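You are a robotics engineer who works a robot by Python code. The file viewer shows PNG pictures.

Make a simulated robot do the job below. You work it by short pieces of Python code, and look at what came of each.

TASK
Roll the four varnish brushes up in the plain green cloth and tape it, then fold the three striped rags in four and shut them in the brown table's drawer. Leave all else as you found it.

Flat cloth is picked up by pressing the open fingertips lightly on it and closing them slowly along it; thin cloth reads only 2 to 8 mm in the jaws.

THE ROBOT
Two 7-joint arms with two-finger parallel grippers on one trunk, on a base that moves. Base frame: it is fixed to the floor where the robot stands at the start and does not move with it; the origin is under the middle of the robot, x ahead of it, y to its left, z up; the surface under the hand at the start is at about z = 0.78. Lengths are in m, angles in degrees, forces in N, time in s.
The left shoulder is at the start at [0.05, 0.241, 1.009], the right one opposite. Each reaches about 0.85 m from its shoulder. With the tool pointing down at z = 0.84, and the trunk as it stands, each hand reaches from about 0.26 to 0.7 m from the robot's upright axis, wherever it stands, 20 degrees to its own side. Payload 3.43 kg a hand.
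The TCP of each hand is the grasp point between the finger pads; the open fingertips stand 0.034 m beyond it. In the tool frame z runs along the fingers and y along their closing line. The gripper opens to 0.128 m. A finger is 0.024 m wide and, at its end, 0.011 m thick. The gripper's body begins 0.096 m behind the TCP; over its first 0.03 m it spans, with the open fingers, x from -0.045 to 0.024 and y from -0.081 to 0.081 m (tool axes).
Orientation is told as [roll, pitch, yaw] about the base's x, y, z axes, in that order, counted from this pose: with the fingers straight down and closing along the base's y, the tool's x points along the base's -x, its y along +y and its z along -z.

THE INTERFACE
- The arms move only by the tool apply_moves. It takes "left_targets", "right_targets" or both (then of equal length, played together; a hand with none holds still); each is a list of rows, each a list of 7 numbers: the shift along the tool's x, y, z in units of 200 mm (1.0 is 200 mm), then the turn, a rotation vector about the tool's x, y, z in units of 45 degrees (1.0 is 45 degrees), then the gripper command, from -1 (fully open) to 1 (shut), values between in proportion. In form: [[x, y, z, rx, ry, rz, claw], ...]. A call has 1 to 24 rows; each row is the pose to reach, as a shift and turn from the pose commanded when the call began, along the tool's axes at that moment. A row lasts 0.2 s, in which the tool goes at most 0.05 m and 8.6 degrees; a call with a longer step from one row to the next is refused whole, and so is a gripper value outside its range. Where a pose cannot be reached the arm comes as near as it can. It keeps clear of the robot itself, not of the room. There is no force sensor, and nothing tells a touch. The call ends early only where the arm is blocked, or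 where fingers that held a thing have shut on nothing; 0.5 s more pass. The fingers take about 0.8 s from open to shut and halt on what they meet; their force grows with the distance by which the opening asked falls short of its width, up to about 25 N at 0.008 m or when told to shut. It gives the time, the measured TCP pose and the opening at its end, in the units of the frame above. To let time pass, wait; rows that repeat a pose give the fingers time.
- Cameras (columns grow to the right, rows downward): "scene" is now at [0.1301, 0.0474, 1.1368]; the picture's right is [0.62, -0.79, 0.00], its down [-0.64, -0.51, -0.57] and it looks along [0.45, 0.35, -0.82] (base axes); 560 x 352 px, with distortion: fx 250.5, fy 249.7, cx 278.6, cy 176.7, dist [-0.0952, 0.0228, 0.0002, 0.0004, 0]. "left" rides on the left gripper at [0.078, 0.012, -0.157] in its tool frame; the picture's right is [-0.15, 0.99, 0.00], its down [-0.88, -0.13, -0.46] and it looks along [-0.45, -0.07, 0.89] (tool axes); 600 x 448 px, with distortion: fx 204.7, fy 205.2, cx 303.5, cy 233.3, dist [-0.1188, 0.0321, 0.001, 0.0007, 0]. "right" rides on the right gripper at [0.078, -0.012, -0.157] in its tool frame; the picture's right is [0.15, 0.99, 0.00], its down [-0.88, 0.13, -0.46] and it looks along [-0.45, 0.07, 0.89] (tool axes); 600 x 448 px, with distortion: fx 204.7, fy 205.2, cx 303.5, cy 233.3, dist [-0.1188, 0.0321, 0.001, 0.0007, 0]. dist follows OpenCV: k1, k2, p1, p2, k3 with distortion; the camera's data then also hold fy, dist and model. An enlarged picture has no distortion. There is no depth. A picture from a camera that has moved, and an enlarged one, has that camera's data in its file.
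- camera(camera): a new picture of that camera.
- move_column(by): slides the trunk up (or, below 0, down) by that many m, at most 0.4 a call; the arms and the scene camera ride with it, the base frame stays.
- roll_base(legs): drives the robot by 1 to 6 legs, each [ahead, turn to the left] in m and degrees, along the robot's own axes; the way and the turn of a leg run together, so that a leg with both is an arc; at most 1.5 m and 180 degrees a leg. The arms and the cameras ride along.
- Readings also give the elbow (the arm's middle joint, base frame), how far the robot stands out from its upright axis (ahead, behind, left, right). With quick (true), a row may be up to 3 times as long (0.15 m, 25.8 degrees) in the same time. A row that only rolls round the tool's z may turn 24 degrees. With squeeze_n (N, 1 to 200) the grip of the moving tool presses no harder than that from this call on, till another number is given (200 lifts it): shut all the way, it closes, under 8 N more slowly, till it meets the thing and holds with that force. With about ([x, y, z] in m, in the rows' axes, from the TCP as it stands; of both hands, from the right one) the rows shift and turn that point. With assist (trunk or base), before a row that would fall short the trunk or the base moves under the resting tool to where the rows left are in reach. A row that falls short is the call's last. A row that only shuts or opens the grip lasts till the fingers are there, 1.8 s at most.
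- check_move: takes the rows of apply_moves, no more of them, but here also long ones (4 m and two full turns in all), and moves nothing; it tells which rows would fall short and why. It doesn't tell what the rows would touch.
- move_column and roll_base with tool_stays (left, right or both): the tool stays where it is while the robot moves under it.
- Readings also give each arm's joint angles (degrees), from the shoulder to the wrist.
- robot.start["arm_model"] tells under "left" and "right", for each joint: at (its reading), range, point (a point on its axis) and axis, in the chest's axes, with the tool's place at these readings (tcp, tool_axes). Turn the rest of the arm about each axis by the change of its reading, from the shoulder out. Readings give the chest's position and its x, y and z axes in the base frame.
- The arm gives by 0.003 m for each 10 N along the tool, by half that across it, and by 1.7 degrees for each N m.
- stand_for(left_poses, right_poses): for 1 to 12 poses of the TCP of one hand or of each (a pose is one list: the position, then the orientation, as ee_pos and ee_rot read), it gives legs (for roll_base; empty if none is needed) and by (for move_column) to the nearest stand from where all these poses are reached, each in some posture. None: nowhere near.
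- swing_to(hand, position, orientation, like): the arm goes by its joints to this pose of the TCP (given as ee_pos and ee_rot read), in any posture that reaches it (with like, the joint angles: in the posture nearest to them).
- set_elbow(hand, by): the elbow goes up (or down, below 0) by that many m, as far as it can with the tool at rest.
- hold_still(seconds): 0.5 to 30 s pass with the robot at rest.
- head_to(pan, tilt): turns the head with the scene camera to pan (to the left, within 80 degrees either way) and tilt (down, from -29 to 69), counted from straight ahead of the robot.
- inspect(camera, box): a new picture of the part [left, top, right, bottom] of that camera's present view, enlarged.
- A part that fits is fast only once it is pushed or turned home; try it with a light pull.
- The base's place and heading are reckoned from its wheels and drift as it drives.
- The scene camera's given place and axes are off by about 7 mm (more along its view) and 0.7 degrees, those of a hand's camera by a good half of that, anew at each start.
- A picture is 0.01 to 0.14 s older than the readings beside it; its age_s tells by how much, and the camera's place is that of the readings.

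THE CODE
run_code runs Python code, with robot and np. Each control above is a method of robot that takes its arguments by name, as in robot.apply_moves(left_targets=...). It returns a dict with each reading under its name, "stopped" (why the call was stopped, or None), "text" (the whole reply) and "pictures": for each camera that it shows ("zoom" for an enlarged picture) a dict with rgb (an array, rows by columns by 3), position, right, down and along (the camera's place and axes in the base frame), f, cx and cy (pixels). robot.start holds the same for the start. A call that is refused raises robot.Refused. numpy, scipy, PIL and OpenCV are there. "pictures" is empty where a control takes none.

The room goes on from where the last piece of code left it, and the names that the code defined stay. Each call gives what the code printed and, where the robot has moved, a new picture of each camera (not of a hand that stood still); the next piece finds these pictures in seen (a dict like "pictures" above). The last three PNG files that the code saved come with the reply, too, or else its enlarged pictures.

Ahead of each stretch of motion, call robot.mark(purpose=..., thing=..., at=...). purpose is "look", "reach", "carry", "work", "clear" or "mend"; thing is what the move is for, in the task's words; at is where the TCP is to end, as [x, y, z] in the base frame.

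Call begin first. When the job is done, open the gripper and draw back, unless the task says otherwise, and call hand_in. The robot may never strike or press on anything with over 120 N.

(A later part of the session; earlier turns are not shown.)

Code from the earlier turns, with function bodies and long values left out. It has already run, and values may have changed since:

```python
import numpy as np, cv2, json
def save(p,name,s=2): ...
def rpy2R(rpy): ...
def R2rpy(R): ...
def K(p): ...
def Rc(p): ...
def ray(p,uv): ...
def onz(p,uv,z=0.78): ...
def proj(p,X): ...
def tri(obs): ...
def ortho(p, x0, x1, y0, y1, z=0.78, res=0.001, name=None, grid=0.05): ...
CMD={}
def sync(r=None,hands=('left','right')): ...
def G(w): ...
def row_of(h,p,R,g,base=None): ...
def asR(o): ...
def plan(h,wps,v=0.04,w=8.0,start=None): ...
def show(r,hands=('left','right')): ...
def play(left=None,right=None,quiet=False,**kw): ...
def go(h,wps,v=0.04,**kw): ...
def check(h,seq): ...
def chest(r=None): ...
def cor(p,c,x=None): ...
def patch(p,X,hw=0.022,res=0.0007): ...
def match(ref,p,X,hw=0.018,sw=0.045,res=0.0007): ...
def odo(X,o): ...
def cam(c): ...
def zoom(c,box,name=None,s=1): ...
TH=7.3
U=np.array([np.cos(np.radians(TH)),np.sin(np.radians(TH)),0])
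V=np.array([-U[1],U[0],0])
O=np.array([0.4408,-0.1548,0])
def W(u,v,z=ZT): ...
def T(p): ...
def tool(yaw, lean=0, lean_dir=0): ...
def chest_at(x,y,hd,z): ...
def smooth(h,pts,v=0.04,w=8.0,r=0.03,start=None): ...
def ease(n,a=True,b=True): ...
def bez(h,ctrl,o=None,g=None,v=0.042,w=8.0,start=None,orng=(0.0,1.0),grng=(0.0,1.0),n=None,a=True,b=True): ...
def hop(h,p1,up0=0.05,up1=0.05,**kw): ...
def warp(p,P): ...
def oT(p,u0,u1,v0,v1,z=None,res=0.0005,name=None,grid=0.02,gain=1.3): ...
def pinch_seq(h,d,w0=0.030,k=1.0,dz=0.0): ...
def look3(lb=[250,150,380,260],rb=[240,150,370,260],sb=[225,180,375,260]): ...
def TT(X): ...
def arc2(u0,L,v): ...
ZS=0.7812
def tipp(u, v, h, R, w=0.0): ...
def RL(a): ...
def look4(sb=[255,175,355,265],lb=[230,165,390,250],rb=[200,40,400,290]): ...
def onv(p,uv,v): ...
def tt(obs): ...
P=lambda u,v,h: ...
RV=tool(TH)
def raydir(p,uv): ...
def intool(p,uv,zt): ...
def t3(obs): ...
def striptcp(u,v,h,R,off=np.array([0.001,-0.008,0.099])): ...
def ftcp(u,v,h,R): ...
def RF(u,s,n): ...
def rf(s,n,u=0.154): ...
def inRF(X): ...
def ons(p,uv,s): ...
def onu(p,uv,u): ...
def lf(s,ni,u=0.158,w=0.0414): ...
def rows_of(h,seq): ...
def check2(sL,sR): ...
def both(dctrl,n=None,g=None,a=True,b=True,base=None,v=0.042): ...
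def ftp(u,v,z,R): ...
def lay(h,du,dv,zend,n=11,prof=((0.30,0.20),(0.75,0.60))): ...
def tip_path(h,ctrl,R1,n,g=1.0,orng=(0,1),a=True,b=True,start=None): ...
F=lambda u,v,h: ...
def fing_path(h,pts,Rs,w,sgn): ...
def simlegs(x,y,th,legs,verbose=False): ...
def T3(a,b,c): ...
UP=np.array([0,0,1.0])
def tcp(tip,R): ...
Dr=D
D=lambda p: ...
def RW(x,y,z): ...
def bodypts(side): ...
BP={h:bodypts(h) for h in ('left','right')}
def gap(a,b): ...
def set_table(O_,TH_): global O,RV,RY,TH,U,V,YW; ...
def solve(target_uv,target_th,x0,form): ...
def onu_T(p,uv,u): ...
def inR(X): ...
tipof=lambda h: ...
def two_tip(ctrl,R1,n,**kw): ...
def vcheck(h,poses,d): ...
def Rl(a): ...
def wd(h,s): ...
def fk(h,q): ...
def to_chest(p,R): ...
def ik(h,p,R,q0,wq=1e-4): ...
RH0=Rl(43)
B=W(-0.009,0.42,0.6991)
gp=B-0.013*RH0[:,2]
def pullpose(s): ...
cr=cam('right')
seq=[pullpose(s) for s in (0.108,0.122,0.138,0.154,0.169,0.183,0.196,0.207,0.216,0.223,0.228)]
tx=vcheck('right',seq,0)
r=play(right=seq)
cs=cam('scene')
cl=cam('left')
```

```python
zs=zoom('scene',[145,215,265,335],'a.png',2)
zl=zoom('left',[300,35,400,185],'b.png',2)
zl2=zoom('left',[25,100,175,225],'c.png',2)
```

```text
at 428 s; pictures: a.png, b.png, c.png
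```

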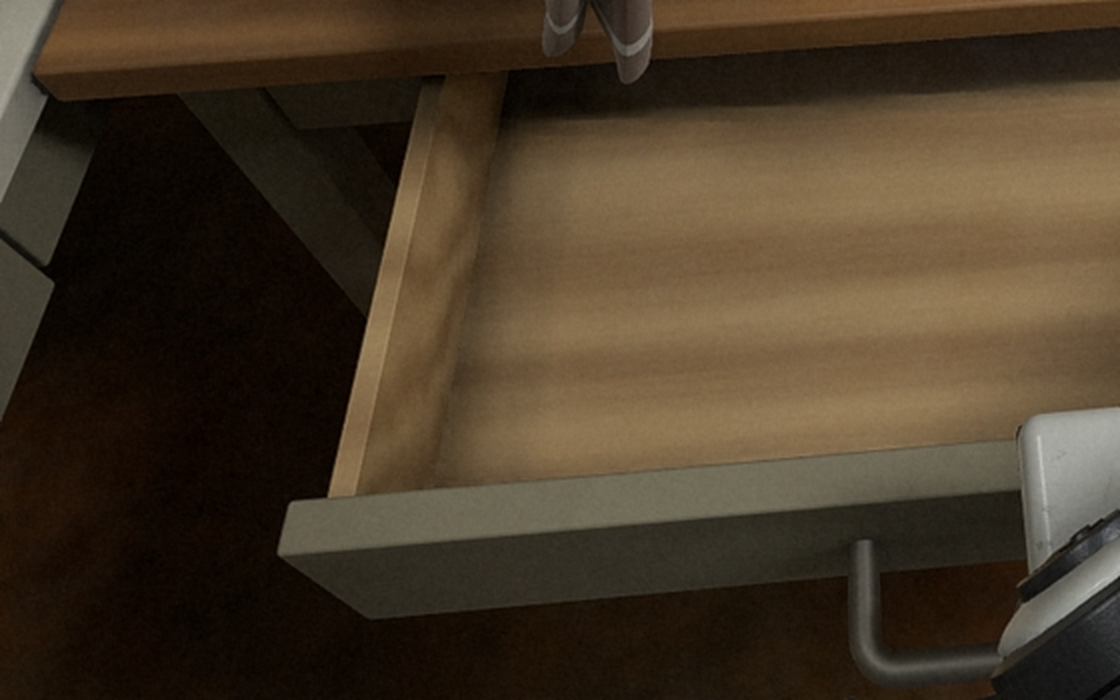

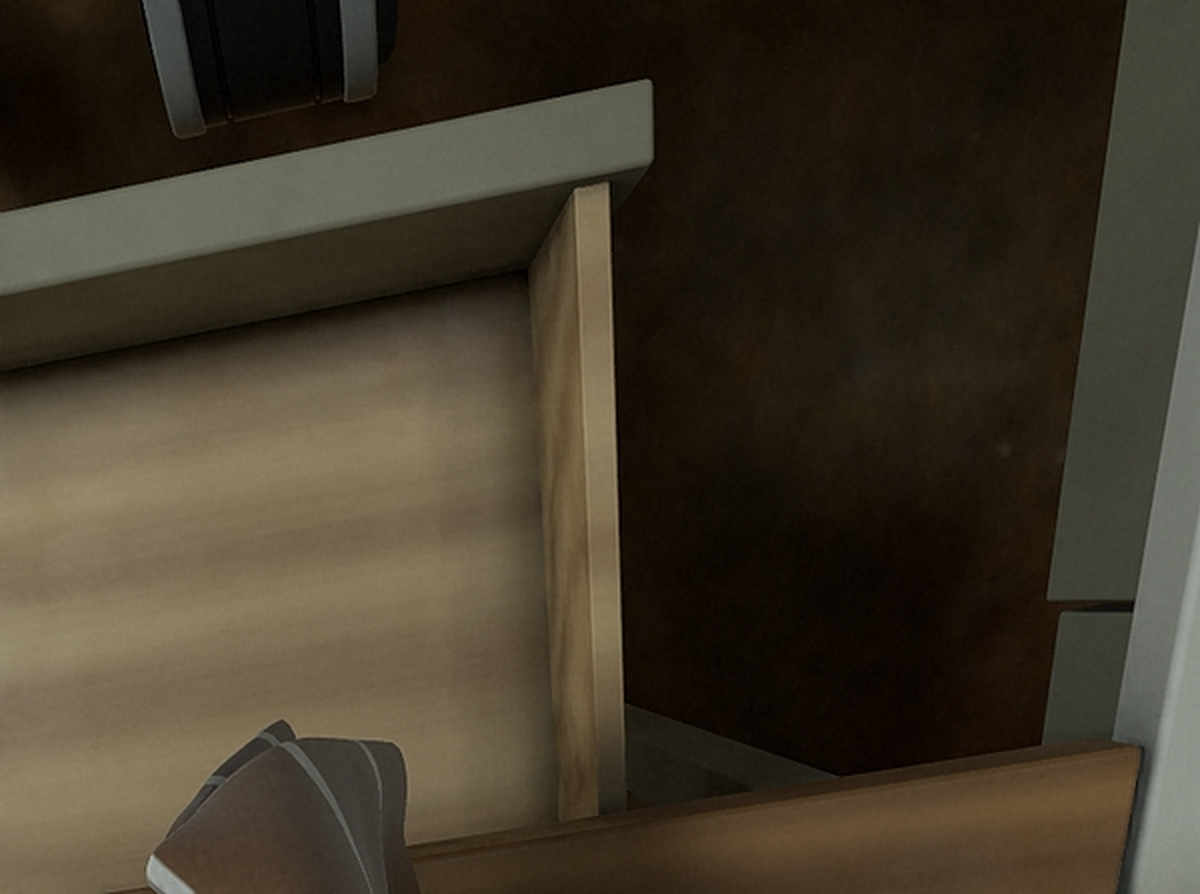

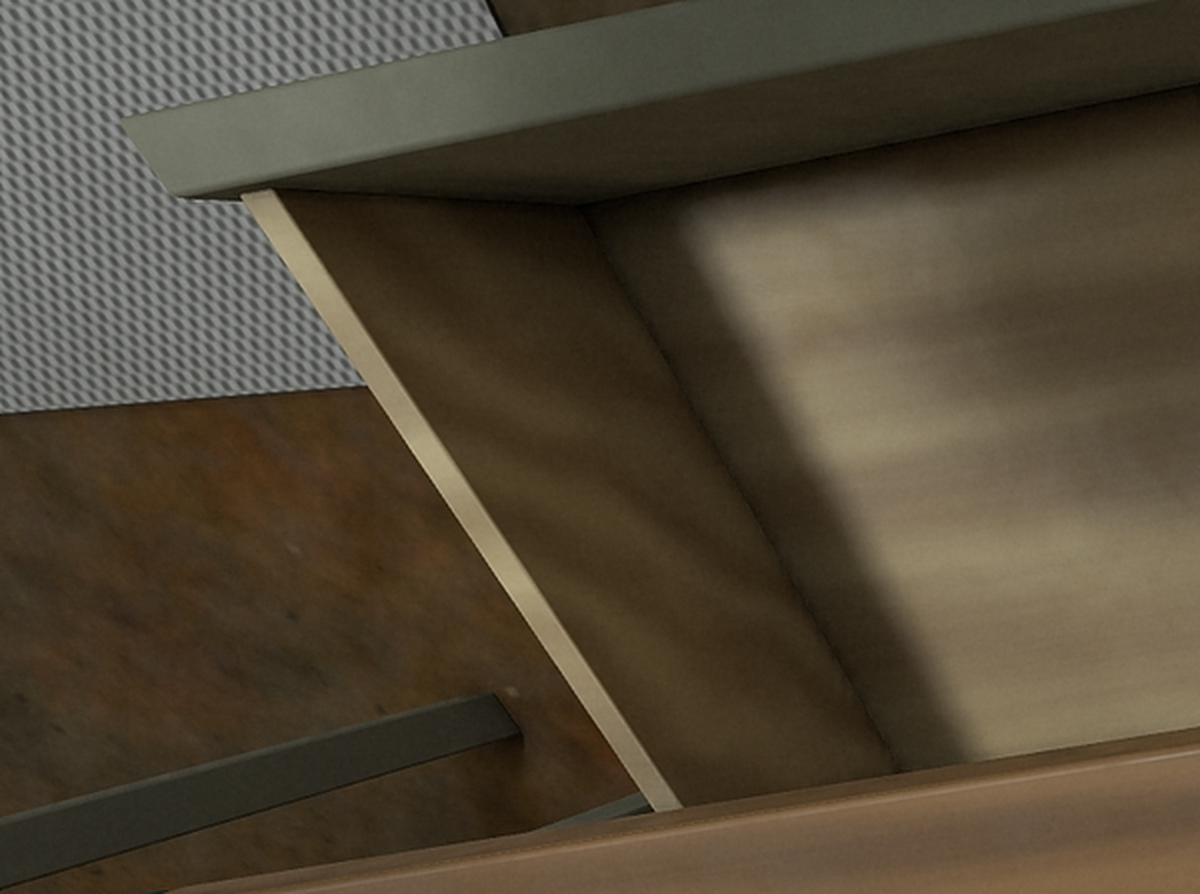

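```python
def on_plane(p,px,ax,val):
    o_=np.array(p['position']); d_=ray(p,px); d_=np.array(d_[1] if isinstance(d_,tuple) else d_).ravel()
    n_={'u':U,'v':V}[ax]; t_=(val-(o_-O)@n_)/(d_@n_); return np.round(T(o_+t_*d_),4)
a1=T(t3([(zs,(290/2,502/2)),(zl,(652/2,161/2))])); a2=T(t3([(zs,(278/2,555/2)),(zl,(651/2,79/2))]))
print('front top inner/outer left',np.round(a1,4),np.round(a2,4))
ui=a1[0]
print('wall top L',on_plane(zl,(575/2,189/2),'u',ui),'floor L',on_plane(zl,(528/2,271/2),'u',ui))
print('front top R',on_plane(zl2,(175/2,196/2),'u',ui),'wall top R',on_plane(zl2,(272/2,190/2),'u',ui),'floor R',on_plane(zl2,(580/2,206/2),'u',ui))
wl=on_plane(zl,(575/2,189/2),'u',ui)[1]; wr=on_plane(zl2,(272/2,190/2),'u',ui)[1]
print('floor by right wall',on_plane(zl2,(580/2,206/2),'v',wr),on_plane(zl2,(897/2,772/2),'v',wr))
print('floor by left wall',on_plane(zs,(437/2,480/2),'v',wl),on_plane(zs,(500/2,130/2),'v',wl),'top',on_plane(zs,(357/2,490/2),'v',wl),on_plane(zs,(442/2,80/2),'v',wl))
print('front bottom',on_plane(zs,(370/2,619/2),'u',a2[0]))
```

```text
front top inner/outer left [-0.1707  0.7029  0.7483] [-0.1877  0.7028  0.748 ]
wall top L [-0.1707  0.6846  0.7385] floor L [-0.1707  0.6848  0.6536]
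front top R [-0.1707  0.134   0.7481] wall top R [-0.1707  0.1468  0.7367] floor R [-0.1707  0.1475  0.6545]
floor by right wall [-0.1709  0.1468  0.6537] [0.0223 0.1468 0.6566]
floor by left wall [-0.1368  0.6846  0.651 ] [0.031  0.6846 0.6499] top [-0.1639  0.6846  0.7338] [0.0081 0.6846 0.737 ]
front bottom [-0.1877  0.7012  0.6521]
at 428 s; pictures: none, as the robot has not moved
```

```python
zs=zoom('scene',[320,140,400,205],'a.png',2)
oT(zs,0.02,0.22,0.10,0.32,z=ZS+0.008,name='b.png',res=0.0003)
zg=zoom('left',[345,180,445,275])
oT(zg,0.0,0.20,0.66,0.86,z=ZS+0.008,name='c.png',res=0.0003)
zl_far=zl
```

```text
at 428 s; pictures: a.png, b.png, c.png
```

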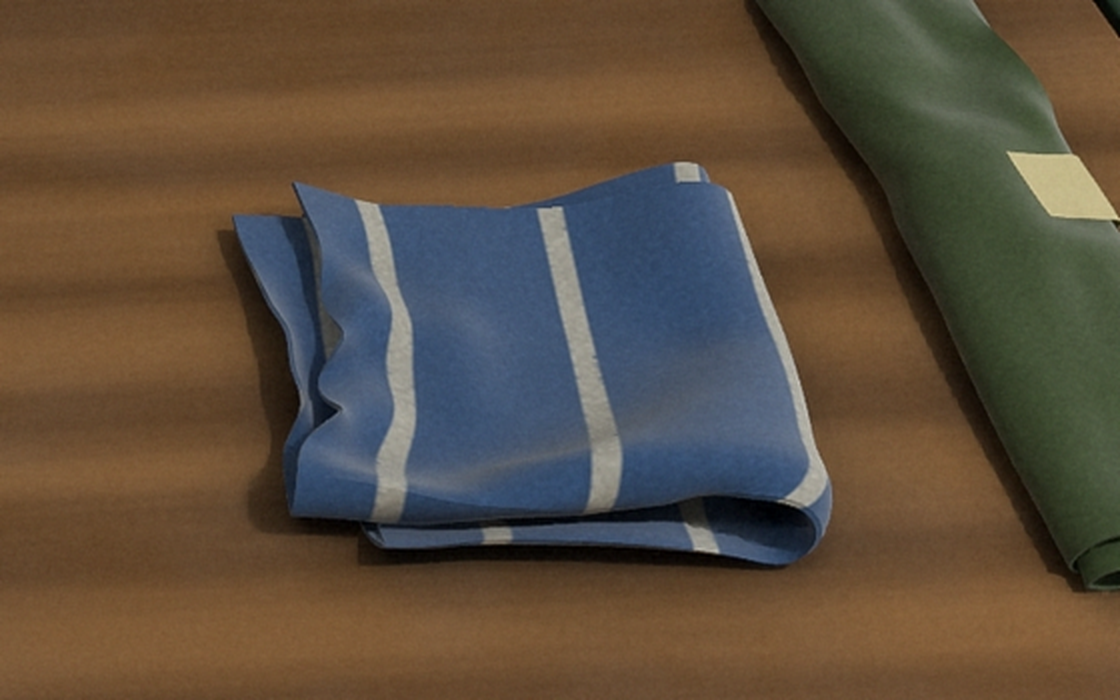

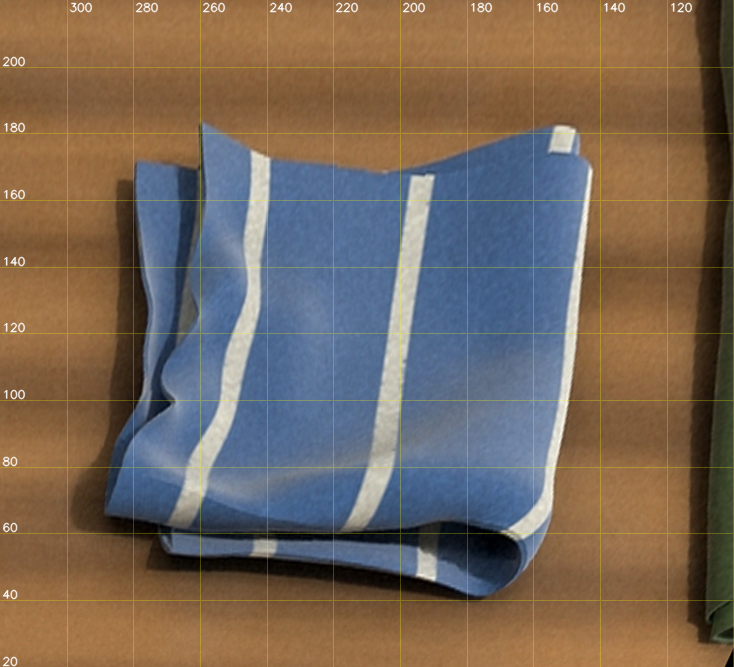

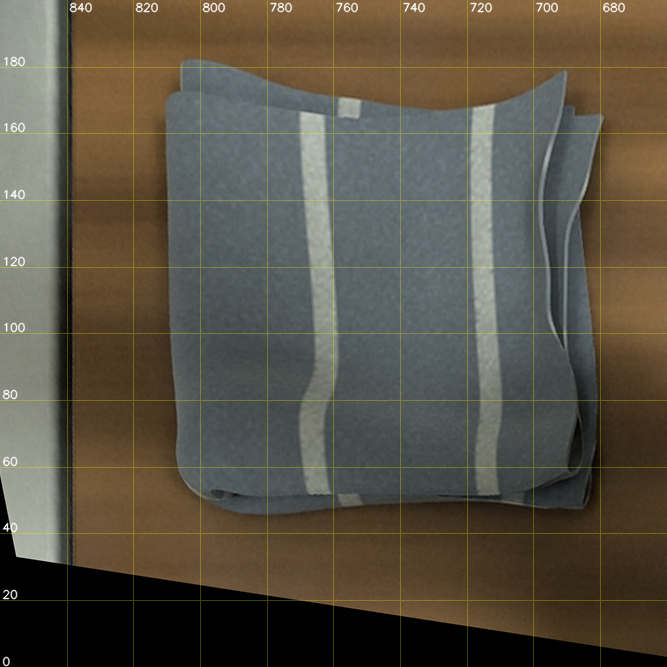

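```python
ZF=0.655
BOX={'slab':(0,0.6,0,0.84,0.759,0.781),'front':(-0.189,-0.170,0.134,0.705,0.652,0.751),'wl':(-0.171,0.05,0.685,0.695,0.652,0.741),'wr':(-0.171,0.05,0.138,0.149,0.652,0.741),'floor':(-0.171,0.1,0.147,0.685,0.64,ZF),'white':(-0.75,0.6,0.842,1.5,0.74,0.79)}
def fingers(w):
    P_=[]
    for sg in (1,-1):
        for z_ in np.arange(0.034,-0.097,-0.006):
            th=0.011 if z_>0.0 else 0.018+0.008*(-z_/0.096)
            for x_ in (-0.012,0.012):
                for y_ in (w/2,w/2+th): P_.append((x_,sg*y_,z_))
    return np.array(P_)
def clear(h,seq):
    out={}
    for p,R,g in seq:
        P_=np.vstack([BP[h][BP[h][:,2]<-0.09],fingers((1-g)/2*0.128)])@R.T+p
        Q=np.stack([(P_-O)@U,(P_-O)@V,P_[:,2]],1)
        for k,b in BOX.items():
            lo=np.array(b[0::2]); hi=np.array(b[1::2]); d_=np.linalg.norm(np.maximum(np.maximum(lo-Q,Q-hi),0),axis=1).min()
            out[k]=min(out.get(k,9),d_)
    return {k:int(v*1e3) for k,v in out.items() if v<0.08}
print(BP['left'].min(0),BP['left'].max(0),len(BP['left']))
FD=lambda u,v,h: W(u,v,ZF+h)
pm=np.array(r['right_ee_pos']); Rm=Rl(12)
RSb=tool(TH-6,4,TH-6+90); w0=0.036; Vb=Dr(TH-6+90)
qR=ftp(0.112,0.146,0.8142,RSb)+Vb*w0/2
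rel=[(pm-0.001*U,Rm,G(0.028)),(pm-0.001*U,Rm,G(0.028))]
sR=rel+bez('right',[pm+np.array([0,0,0.10])-0.01*U,pm+np.array([0,0,0.19])-0.02*V,qR+0.13*UP-0.06*U,qR+0.10*UP,qR+0.036*UP],o=RSb,g=G(w0),start=list(rel[-1]),orng=(0.2,0.88),grng=(0.4,0.8),v=0.045)
print(len(sR),clear('right',sR),[int(1e3*wd('right',b)) for b in sR])
sL=tip_path('left',[F(-0.087,0.62,0.15),F(-0.087,0.652,0.12),FD(-0.087,0.654,0.135)],RV,11)
sL=[tuple(CMD['left'])]*(len(sR)-len(sL))+sL
print(clear('left',sL),[int(1e3*gap(a,b)) for a,b in zip(sL,sR)])
check2(sL,sR)
```

```text
[-0.047 -0.085 -0.28 ] [0.098 0.085 0.034] 467
22 {'slab': 33, 'front': 11, 'floor': 43} [305, 305, 296, 284, 271, 259, 251, 247, 252, 264, 284, 310, 340, 372, 405, 438, 470, 500, 525, 543, 552, 555]
{'slab': 75, 'wl': 52} [220, 220, 219, 217, 206, 191, 176, 162, 151, 145, 146, 152, 172, 197, 224, 255, 284, 309, 331, 346, 352, 353]
every row is in reach
at 428 s; pictures: scene
```

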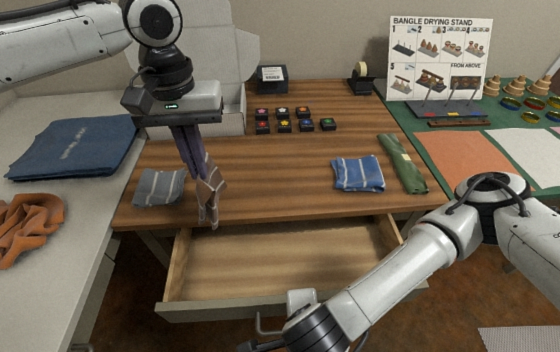

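```python
robot.mark(purpose='carry',thing='brown striped rag',at=[float(x) for x in sL[-1][0]])
r=play(left=sL,right=sR)
zl=zoom('left',[200,60,440,280],'a.png',2)
zr=zoom('right',[220,130,420,280],'b.png',2)
zs=zoom('scene',[130,200,290,320],'c.png',2)
```

```text
t=433.8 stopped=None
 left pos [0.0569, 0.5209, 0.8245] rot [-0.2, 0.0, 20.2] open 0.0037 joints [86.6, 45.9, -99.6, 114.7, 82.8, -79.9, 69.1] elbow [-0.152, 0.731, 1.115]
 right pos [0.4152, 0.129, 0.8501] rot [4.0, 0.1, 14.4] open 0.0368 joints [86.3, 37.1, -92.3, 56.8, -86.3, 82.9, -154.4] elbow [0.18, -0.065, 1.114]
at 434 s; pictures: scene, right, left, a.png, b.png, c.png
```

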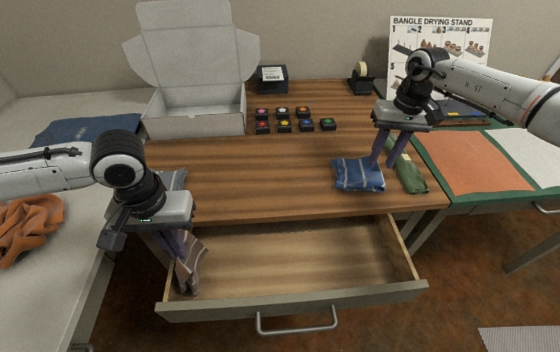

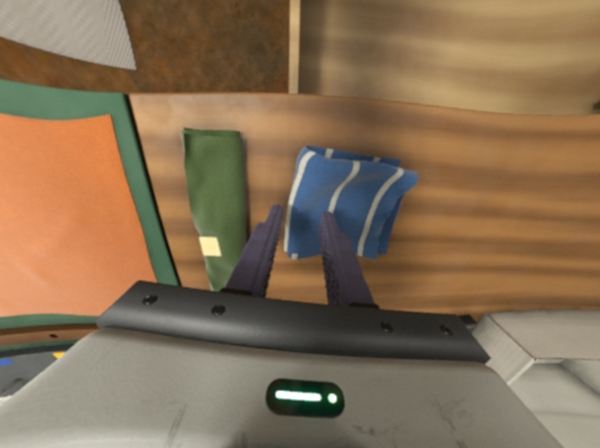

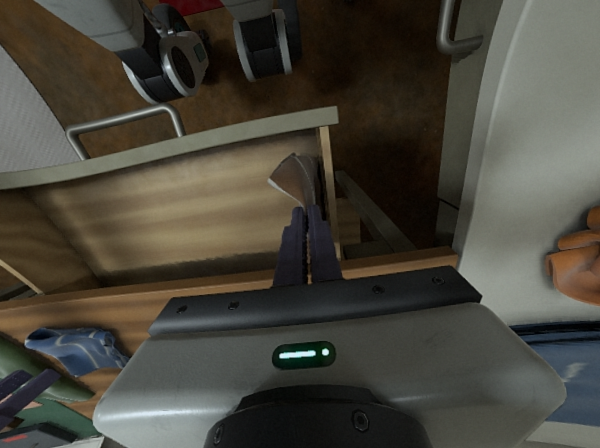

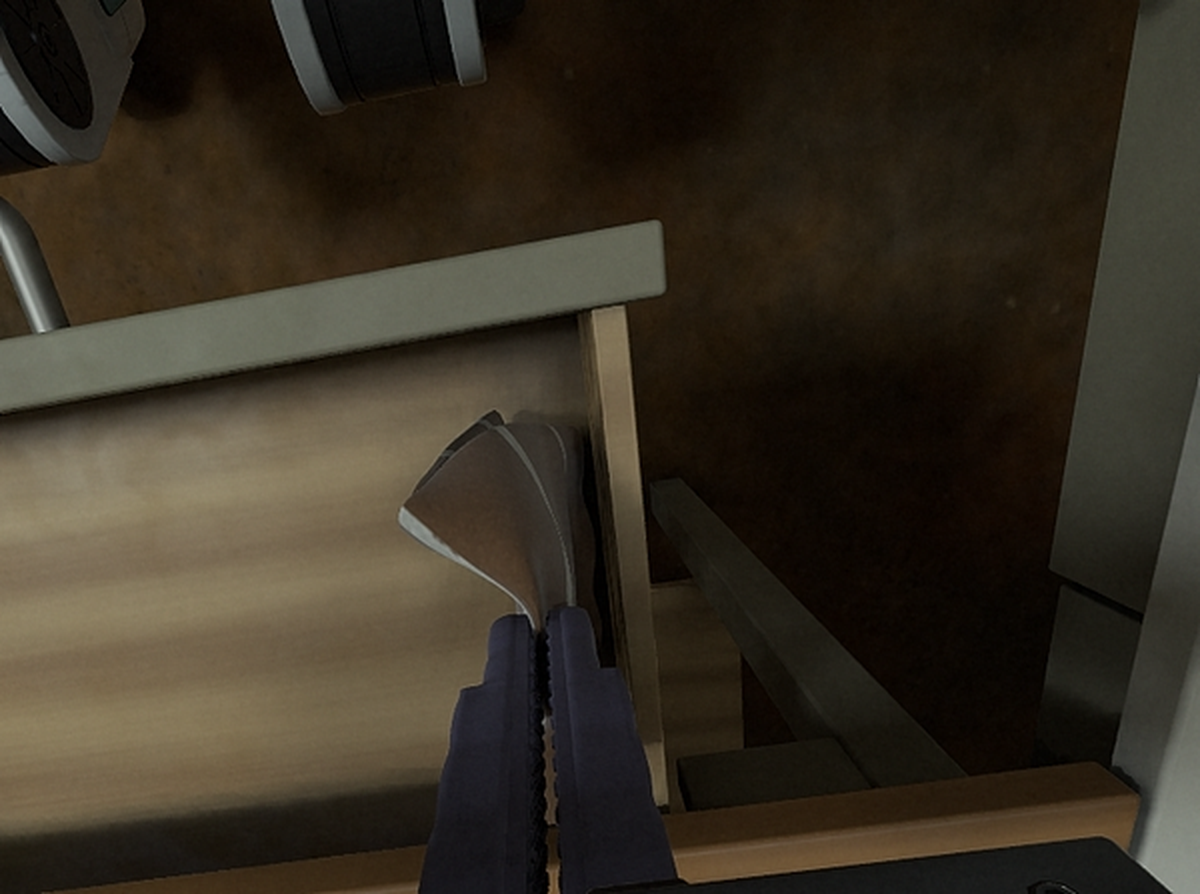

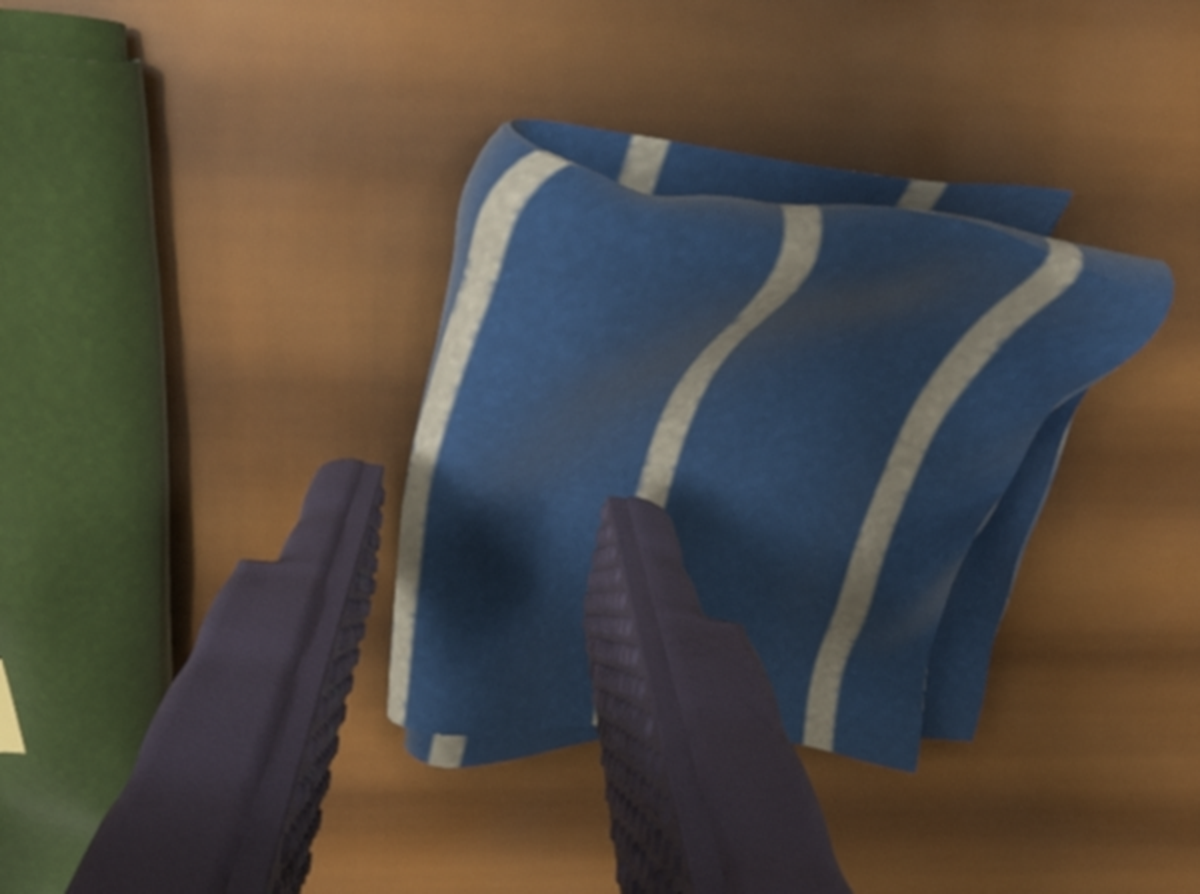

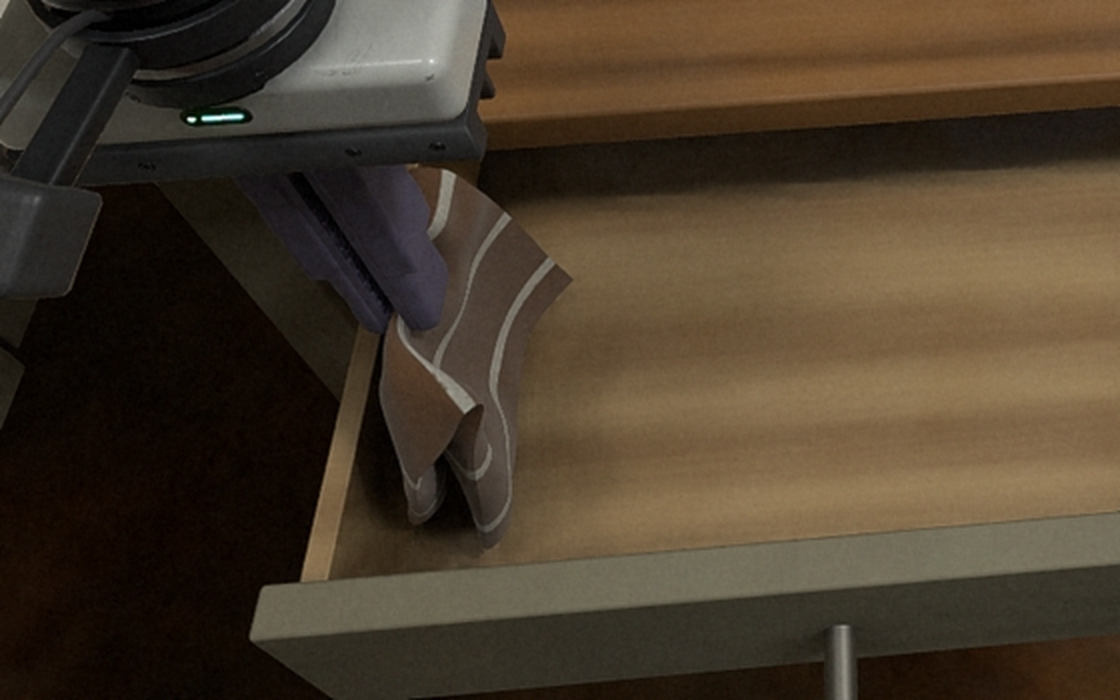

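```python
print('low corner',np.round(T(t3([(zs,(490/2,547/2)),(zl,(497/2,411/2))])),4))
a1=T(t3([(zl_far,(652/2,161/2)),(zl,(665/2,294/2))])); print('front inner top L',np.round(a1,4))
print('wall top L',np.round(T(t3([(zl_far,(575/2,189/2)),(zl,(591/2,311/2))])),4))
zw=zoom('left',[0,180,130,310],'a.png',2)
zq=zoom('scene',[360,205,440,305],'b.png',2)
zt=zoom('right',[260,0,360,100],'c.png',2)
```

```text
low corner [-0.1392  0.6462  0.6703]
front inner top L [-0.1697  0.7026  0.7539]
wall top L [-0.1686  0.6825  0.748 ]
at 434 s; pictures: a.png, b.png, c.png
```

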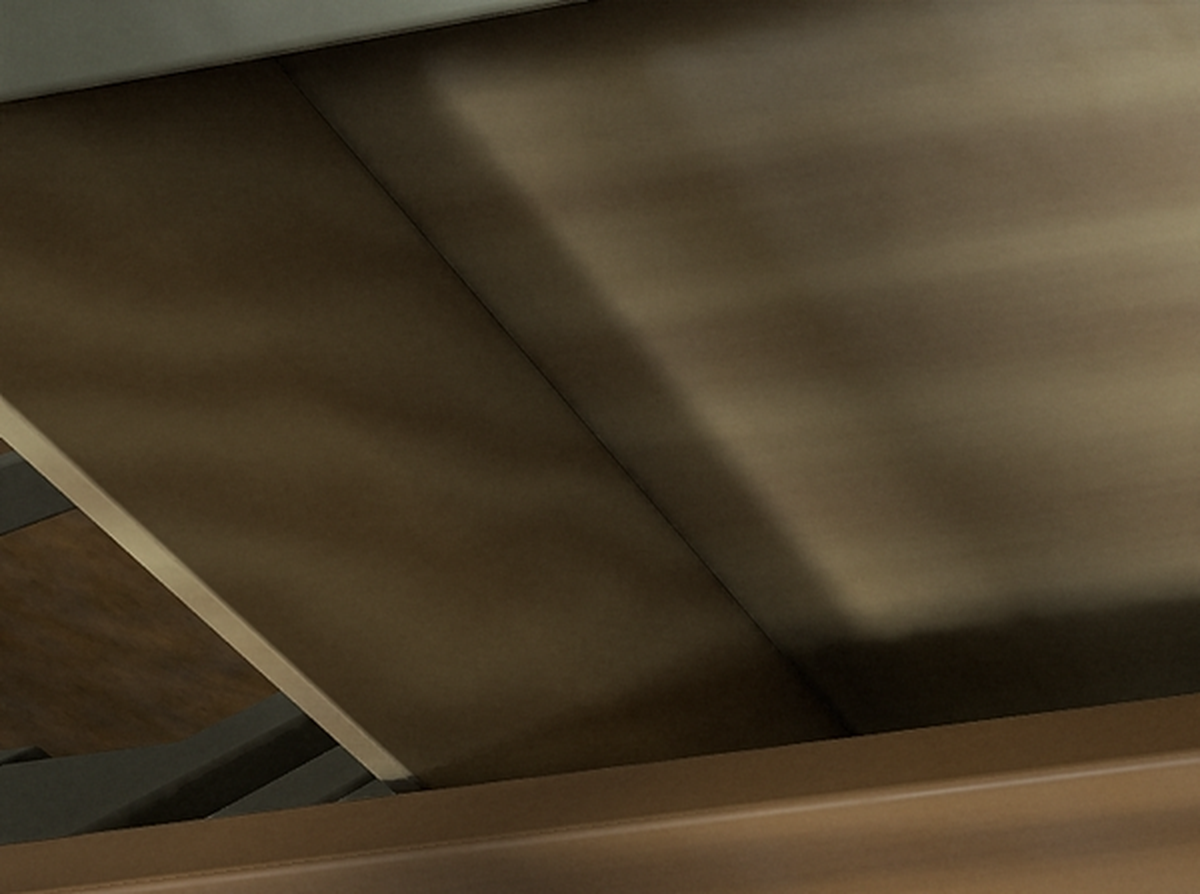

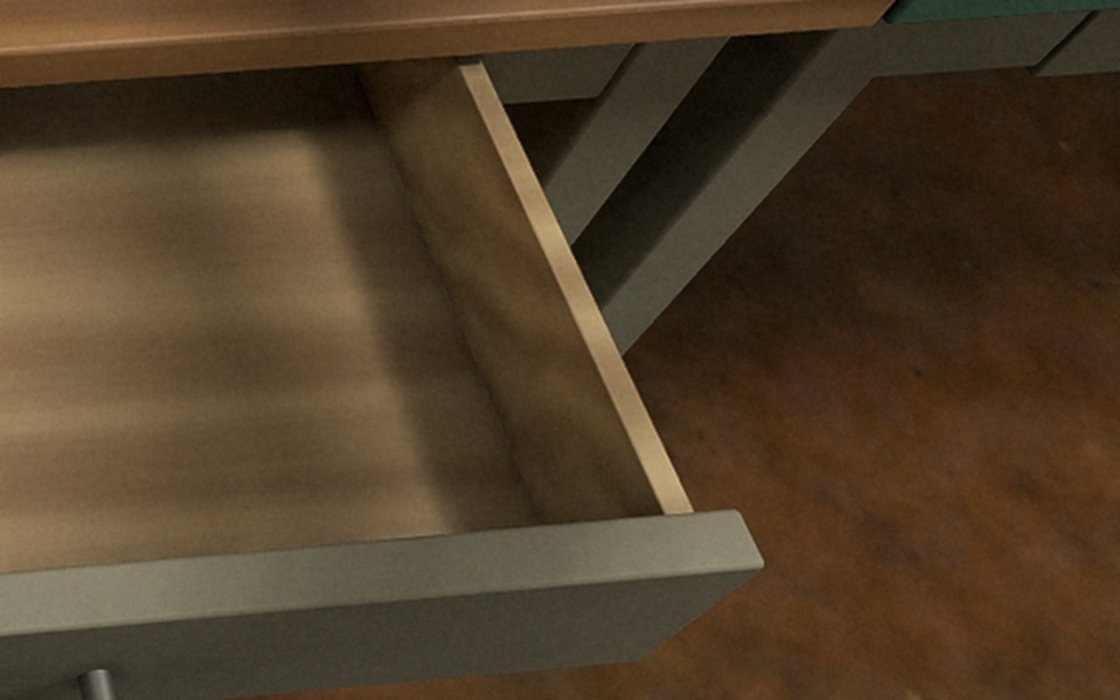

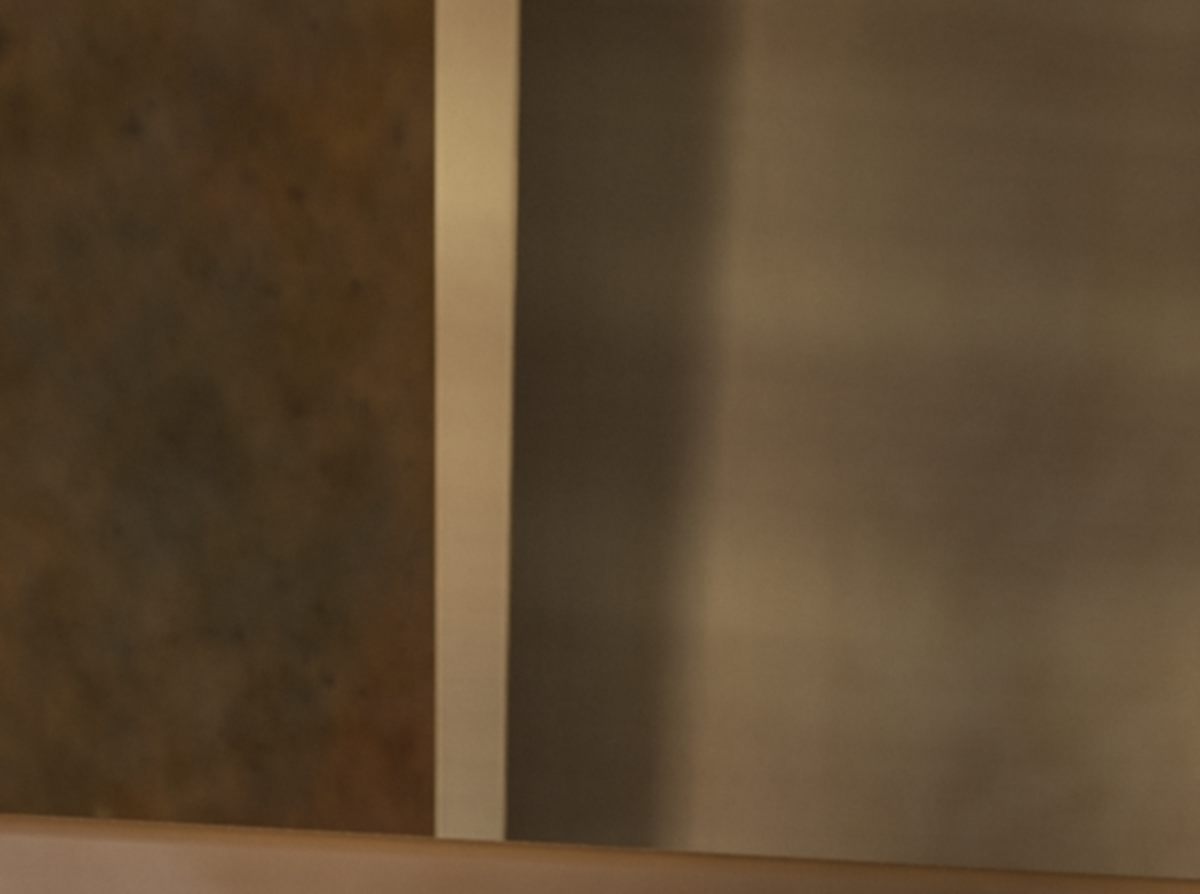

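```python
for px in ((520,0),(505,835)): print('wall by right cam',np.round(T(onz(zt,(px[0]/2,px[1]/2),0.745)),4))
wr=T(onz(zt,(505/2,835/2),0.745))[1]
print('wall top, left cam',on_plane(zw,(0,395/2),'v',wr),on_plane(zw,(413/2,772/2),'v',wr))
print('floor, left cam',on_plane(zw,(280/2,62/2),'v',wr),on_plane(zw,(780/2,645/2),'v',wr))
print('floor, scene',on_plane(zq,(415/2,215/2),'v',wr),on_plane(zq,(520/2,465/2),'v',wr),'top',on_plane(zq,(461/2,68/2),'v',wr),on_plane(zq,(667/2,513/2),'v',wr))
print('floor by first left view',on_plane(zl2,(580/2,206/2),'v',wr),on_plane(zl2,(897/2,772/2),'v',wr))
```

```text
wall by right cam [-0.0858  0.1599  0.745 ]
wall by right cam [-0.0057  0.16    0.745 ]
wall top, left cam [-0.1113  0.16    0.7489] [0.0036 0.16   0.7486]
floor, left cam [-0.1668  0.16    0.6688] [0.0277 0.16   0.6685]
floor, scene [-0.0204  0.16    0.6679] [-0.1248  0.16    0.6701] top [-0.0021  0.16    0.7484] [-0.1704  0.16    0.7489]
floor by first left view [-0.1682  0.16    0.6676] [0.0194 0.16   0.6704]
at 434 s; pictures: none, as the robot has not moved
```

```python
ZF=0.669
BOX.update({'front':(-0.189,-0.169,0.137,0.705,0.652,0.755),'wl':(-0.171,0.05,0.680,0.692,0.652,0.749),'wr':(-0.171,0.05,0.150,0.161,0.652,0.749),'floor':(-0.171,0.1,0.16,0.68,0.64,ZF)})
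RLd=tool(TH,25,TH+90)
sL=tip_path('left',[FD(-0.087,0.605,0.108),FD(-0.087,0.552,0.072),FD(-0.087,0.528,0.014)],RLd,12)
print(clear('left',sL)); print(vcheck('left',sL,0))
for s in sL: print(np.round(T(s[0]+0.034*s[1][:,2])-[0,0,ZF],3),end=' ')
oT(zr,0.03,0.20,0.10,0.30,z=ZS+0.010,name='b.png',res=0.00025);
```

```text
{'slab': 39, 'front': 55, 'wl': 45, 'floor': 9}
every row is in reach
[-0.087  0.646  0.119] [-0.087  0.633  0.114] [-0.087  0.618  0.108] [-0.087  0.604  0.1  ] [-0.087  0.59   0.091] [-0.087  0.577  0.081] [-0.087  0.565  0.07 ] [-0.087  0.554  0.058] [-0.087  0.545  0.045] [-0.087  0.536  0.031] [-0.087  0.531  0.02 ] [-0.087  0.528  0.014]
at 434 s; pictures: scene, b.png
```

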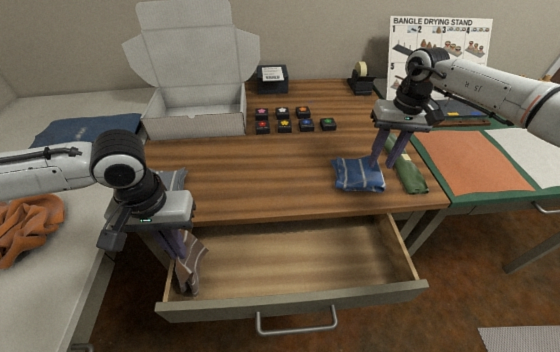

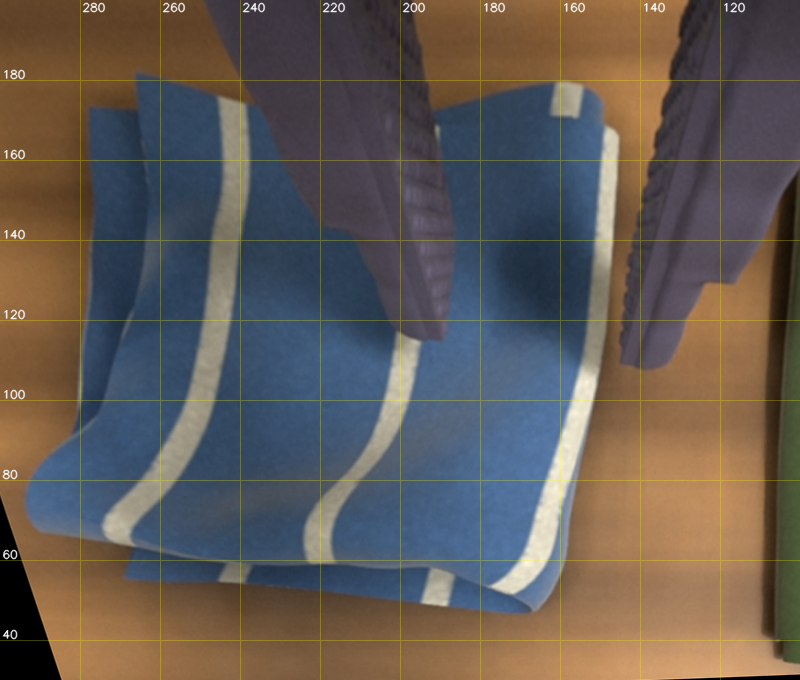

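```python
qR=ftp(0.113,0.1452,0.8142,RSb)+Vb*w0/2
d1=bez('right',[qR],g=G(w0),n=5)
keep=list(CMD['right']); CMD['right']=list(d1[-1]); d2=pinch_seq('right',Vb,w0,k=0.9); CMD['right']=keep
sR=d1+[d1[-1]]*2+d2
robot.mark(purpose='carry',thing='brown striped rag',at=[float(x) for x in sL[-1][0]])
r=play(left=sL,right=sR)
zl=zoom('left',[200,100,440,290],'a.png',2)
zr=zoom('right',[220,130,420,280],'b.png',2)
zs=zoom('scene',[150,210,290,315],'c.png',2)
```

```text
t=437.6 stopped=None
 left pos [0.1054, 0.3885, 0.7148] rot [24.8, 0.0, 20.5] open 0.0037 joints [75.3, -2.0, -110.5, 76.5, 76.6, -92.2, 83.6] elbow [-0.004, 0.532, 1.046]
 right pos [0.4135, 0.1428, 0.8168] rot [4.0, -0.4, 14.2] open 0.0094 joints [83.0, 34.8, -92.7, 55.3, -87.4, 79.1, -153.5] elbow [0.181, -0.054, 1.098]
at 438 s; pictures: scene, right, left, a.png, b.png, c.png
```

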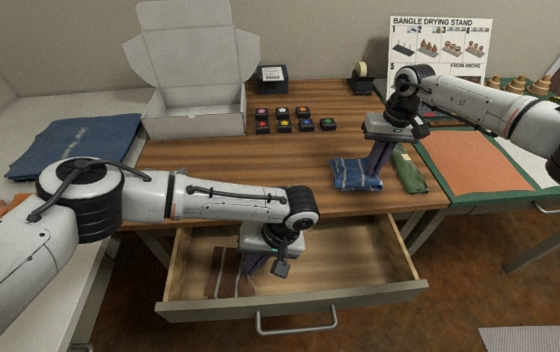

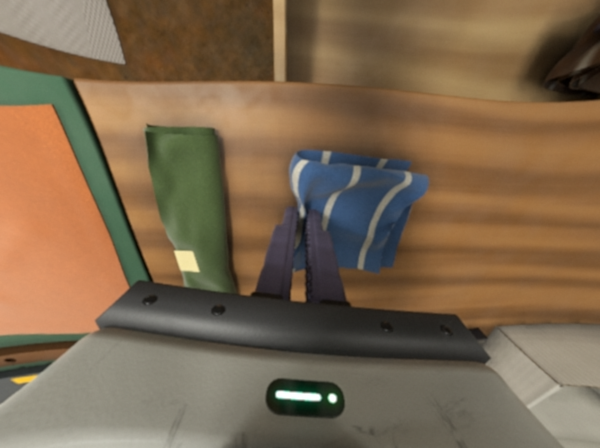

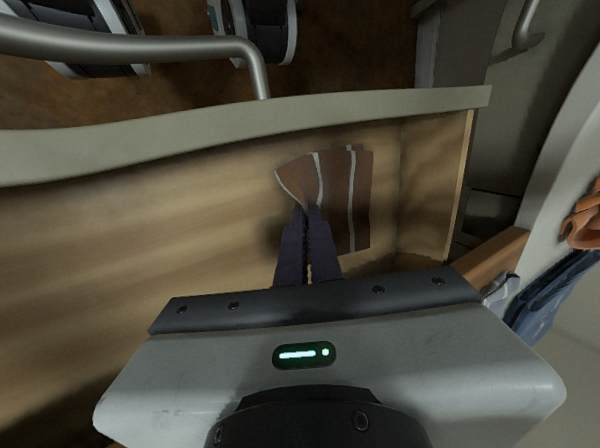

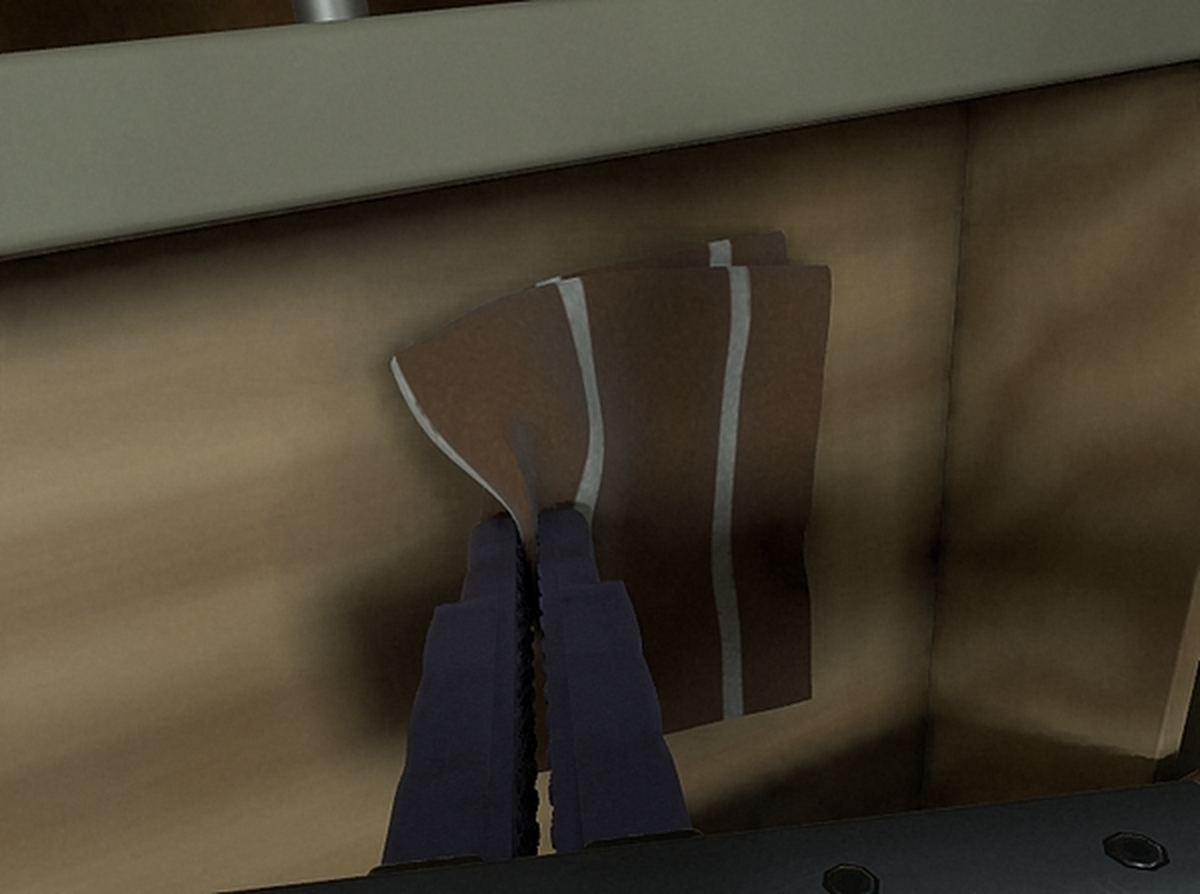

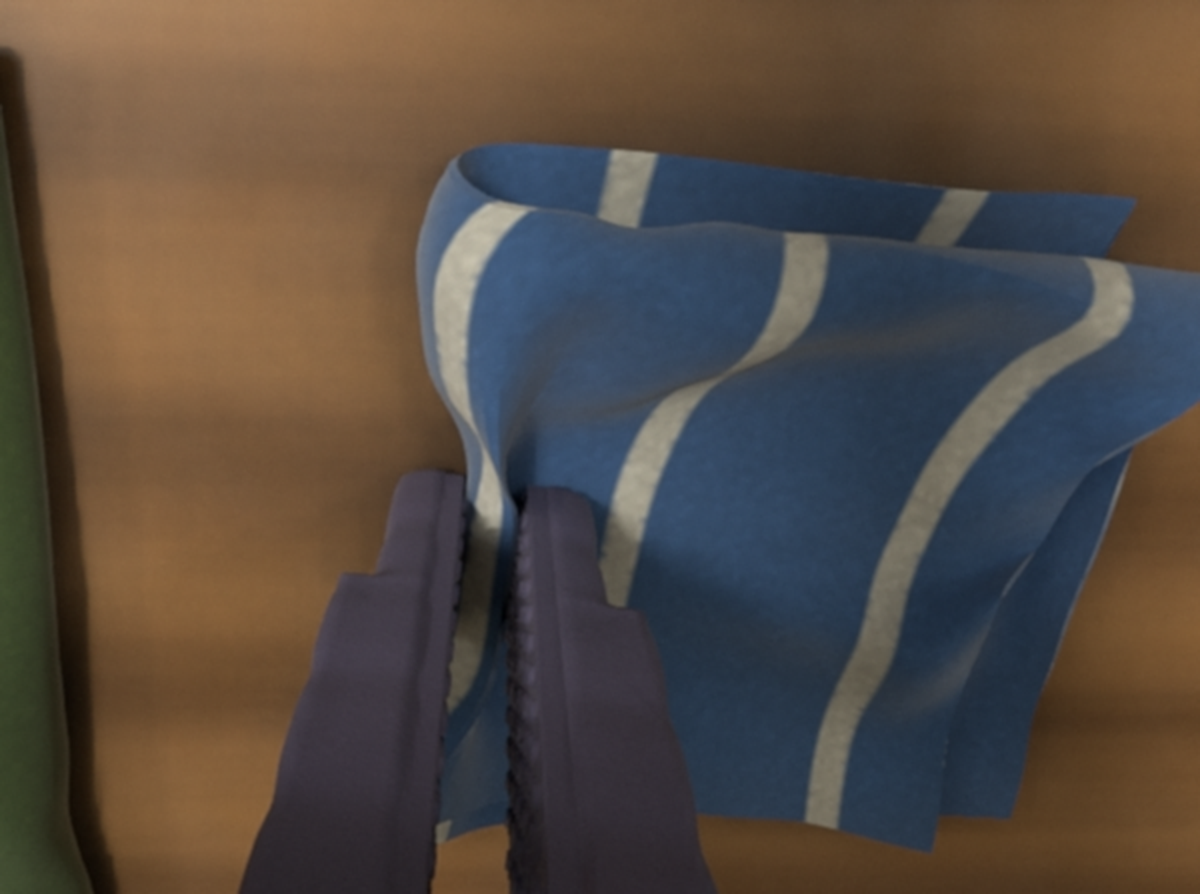

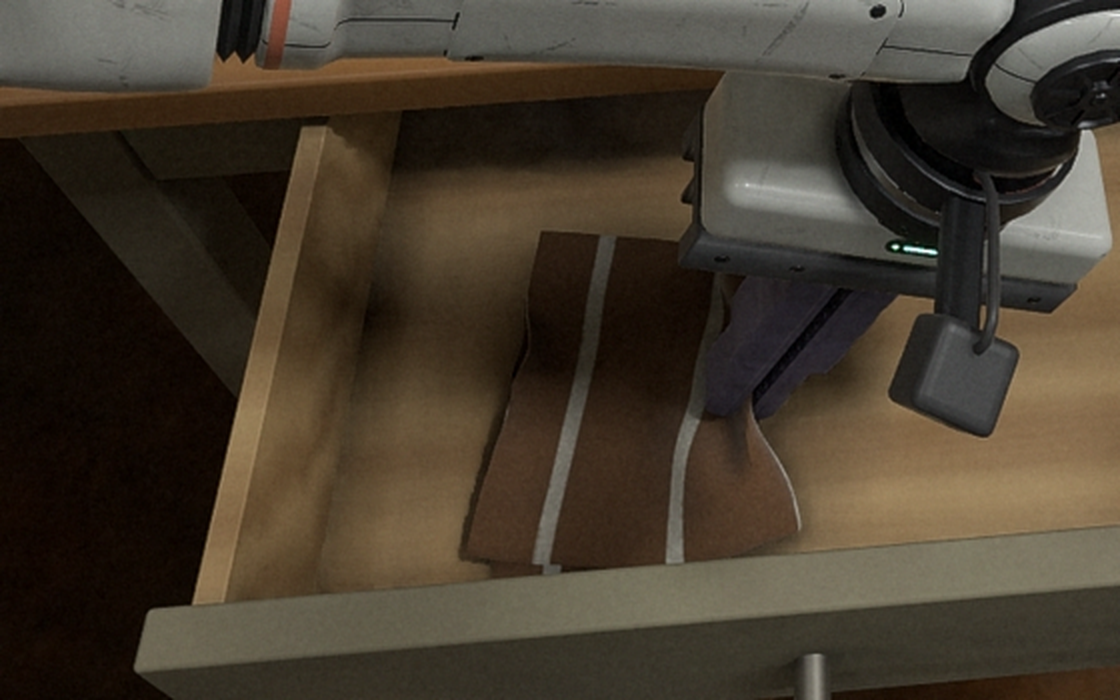

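```python
p_,R_,_=CMD['left']; low0=p_+R_@np.array([0,-0.002,0.034])
seq=[]
for w_,dv_ in ((0.012,-0.007),(0.022,-0.017),(0.032,-0.027),(0.036,-0.034),(0.036,-0.036)):
    X_=low0+dv_*V-0.002*UP
    seq.append((X_-R_@np.array([0,-w_/2,0.034]),R_,G(w_)))
print(clear('left',seq))
robot.mark(purpose='clear',thing='brown striped rag',at=[float(x) for x in seq[-1][0]])
r=play(left=seq)
zl=zoom('left',[200,100,440,290],'a.png',2)
zs=zoom('scene',[150,210,290,315],'c.png',2)
```

```text
{'slab': 39, 'front': 55, 'floor': 6}
t=438.9 stopped=None
 left pos [0.1127, 0.3686, 0.7191] rot [25.0, -0.2, 20.5] open 0.0357 joints [75.7, -6.1, -110.8, 72.5, 78.2, -92.6, 83.4] elbow [0.001, 0.51, 1.049]
at 439 s; pictures: scene, left, a.png, c.png
```

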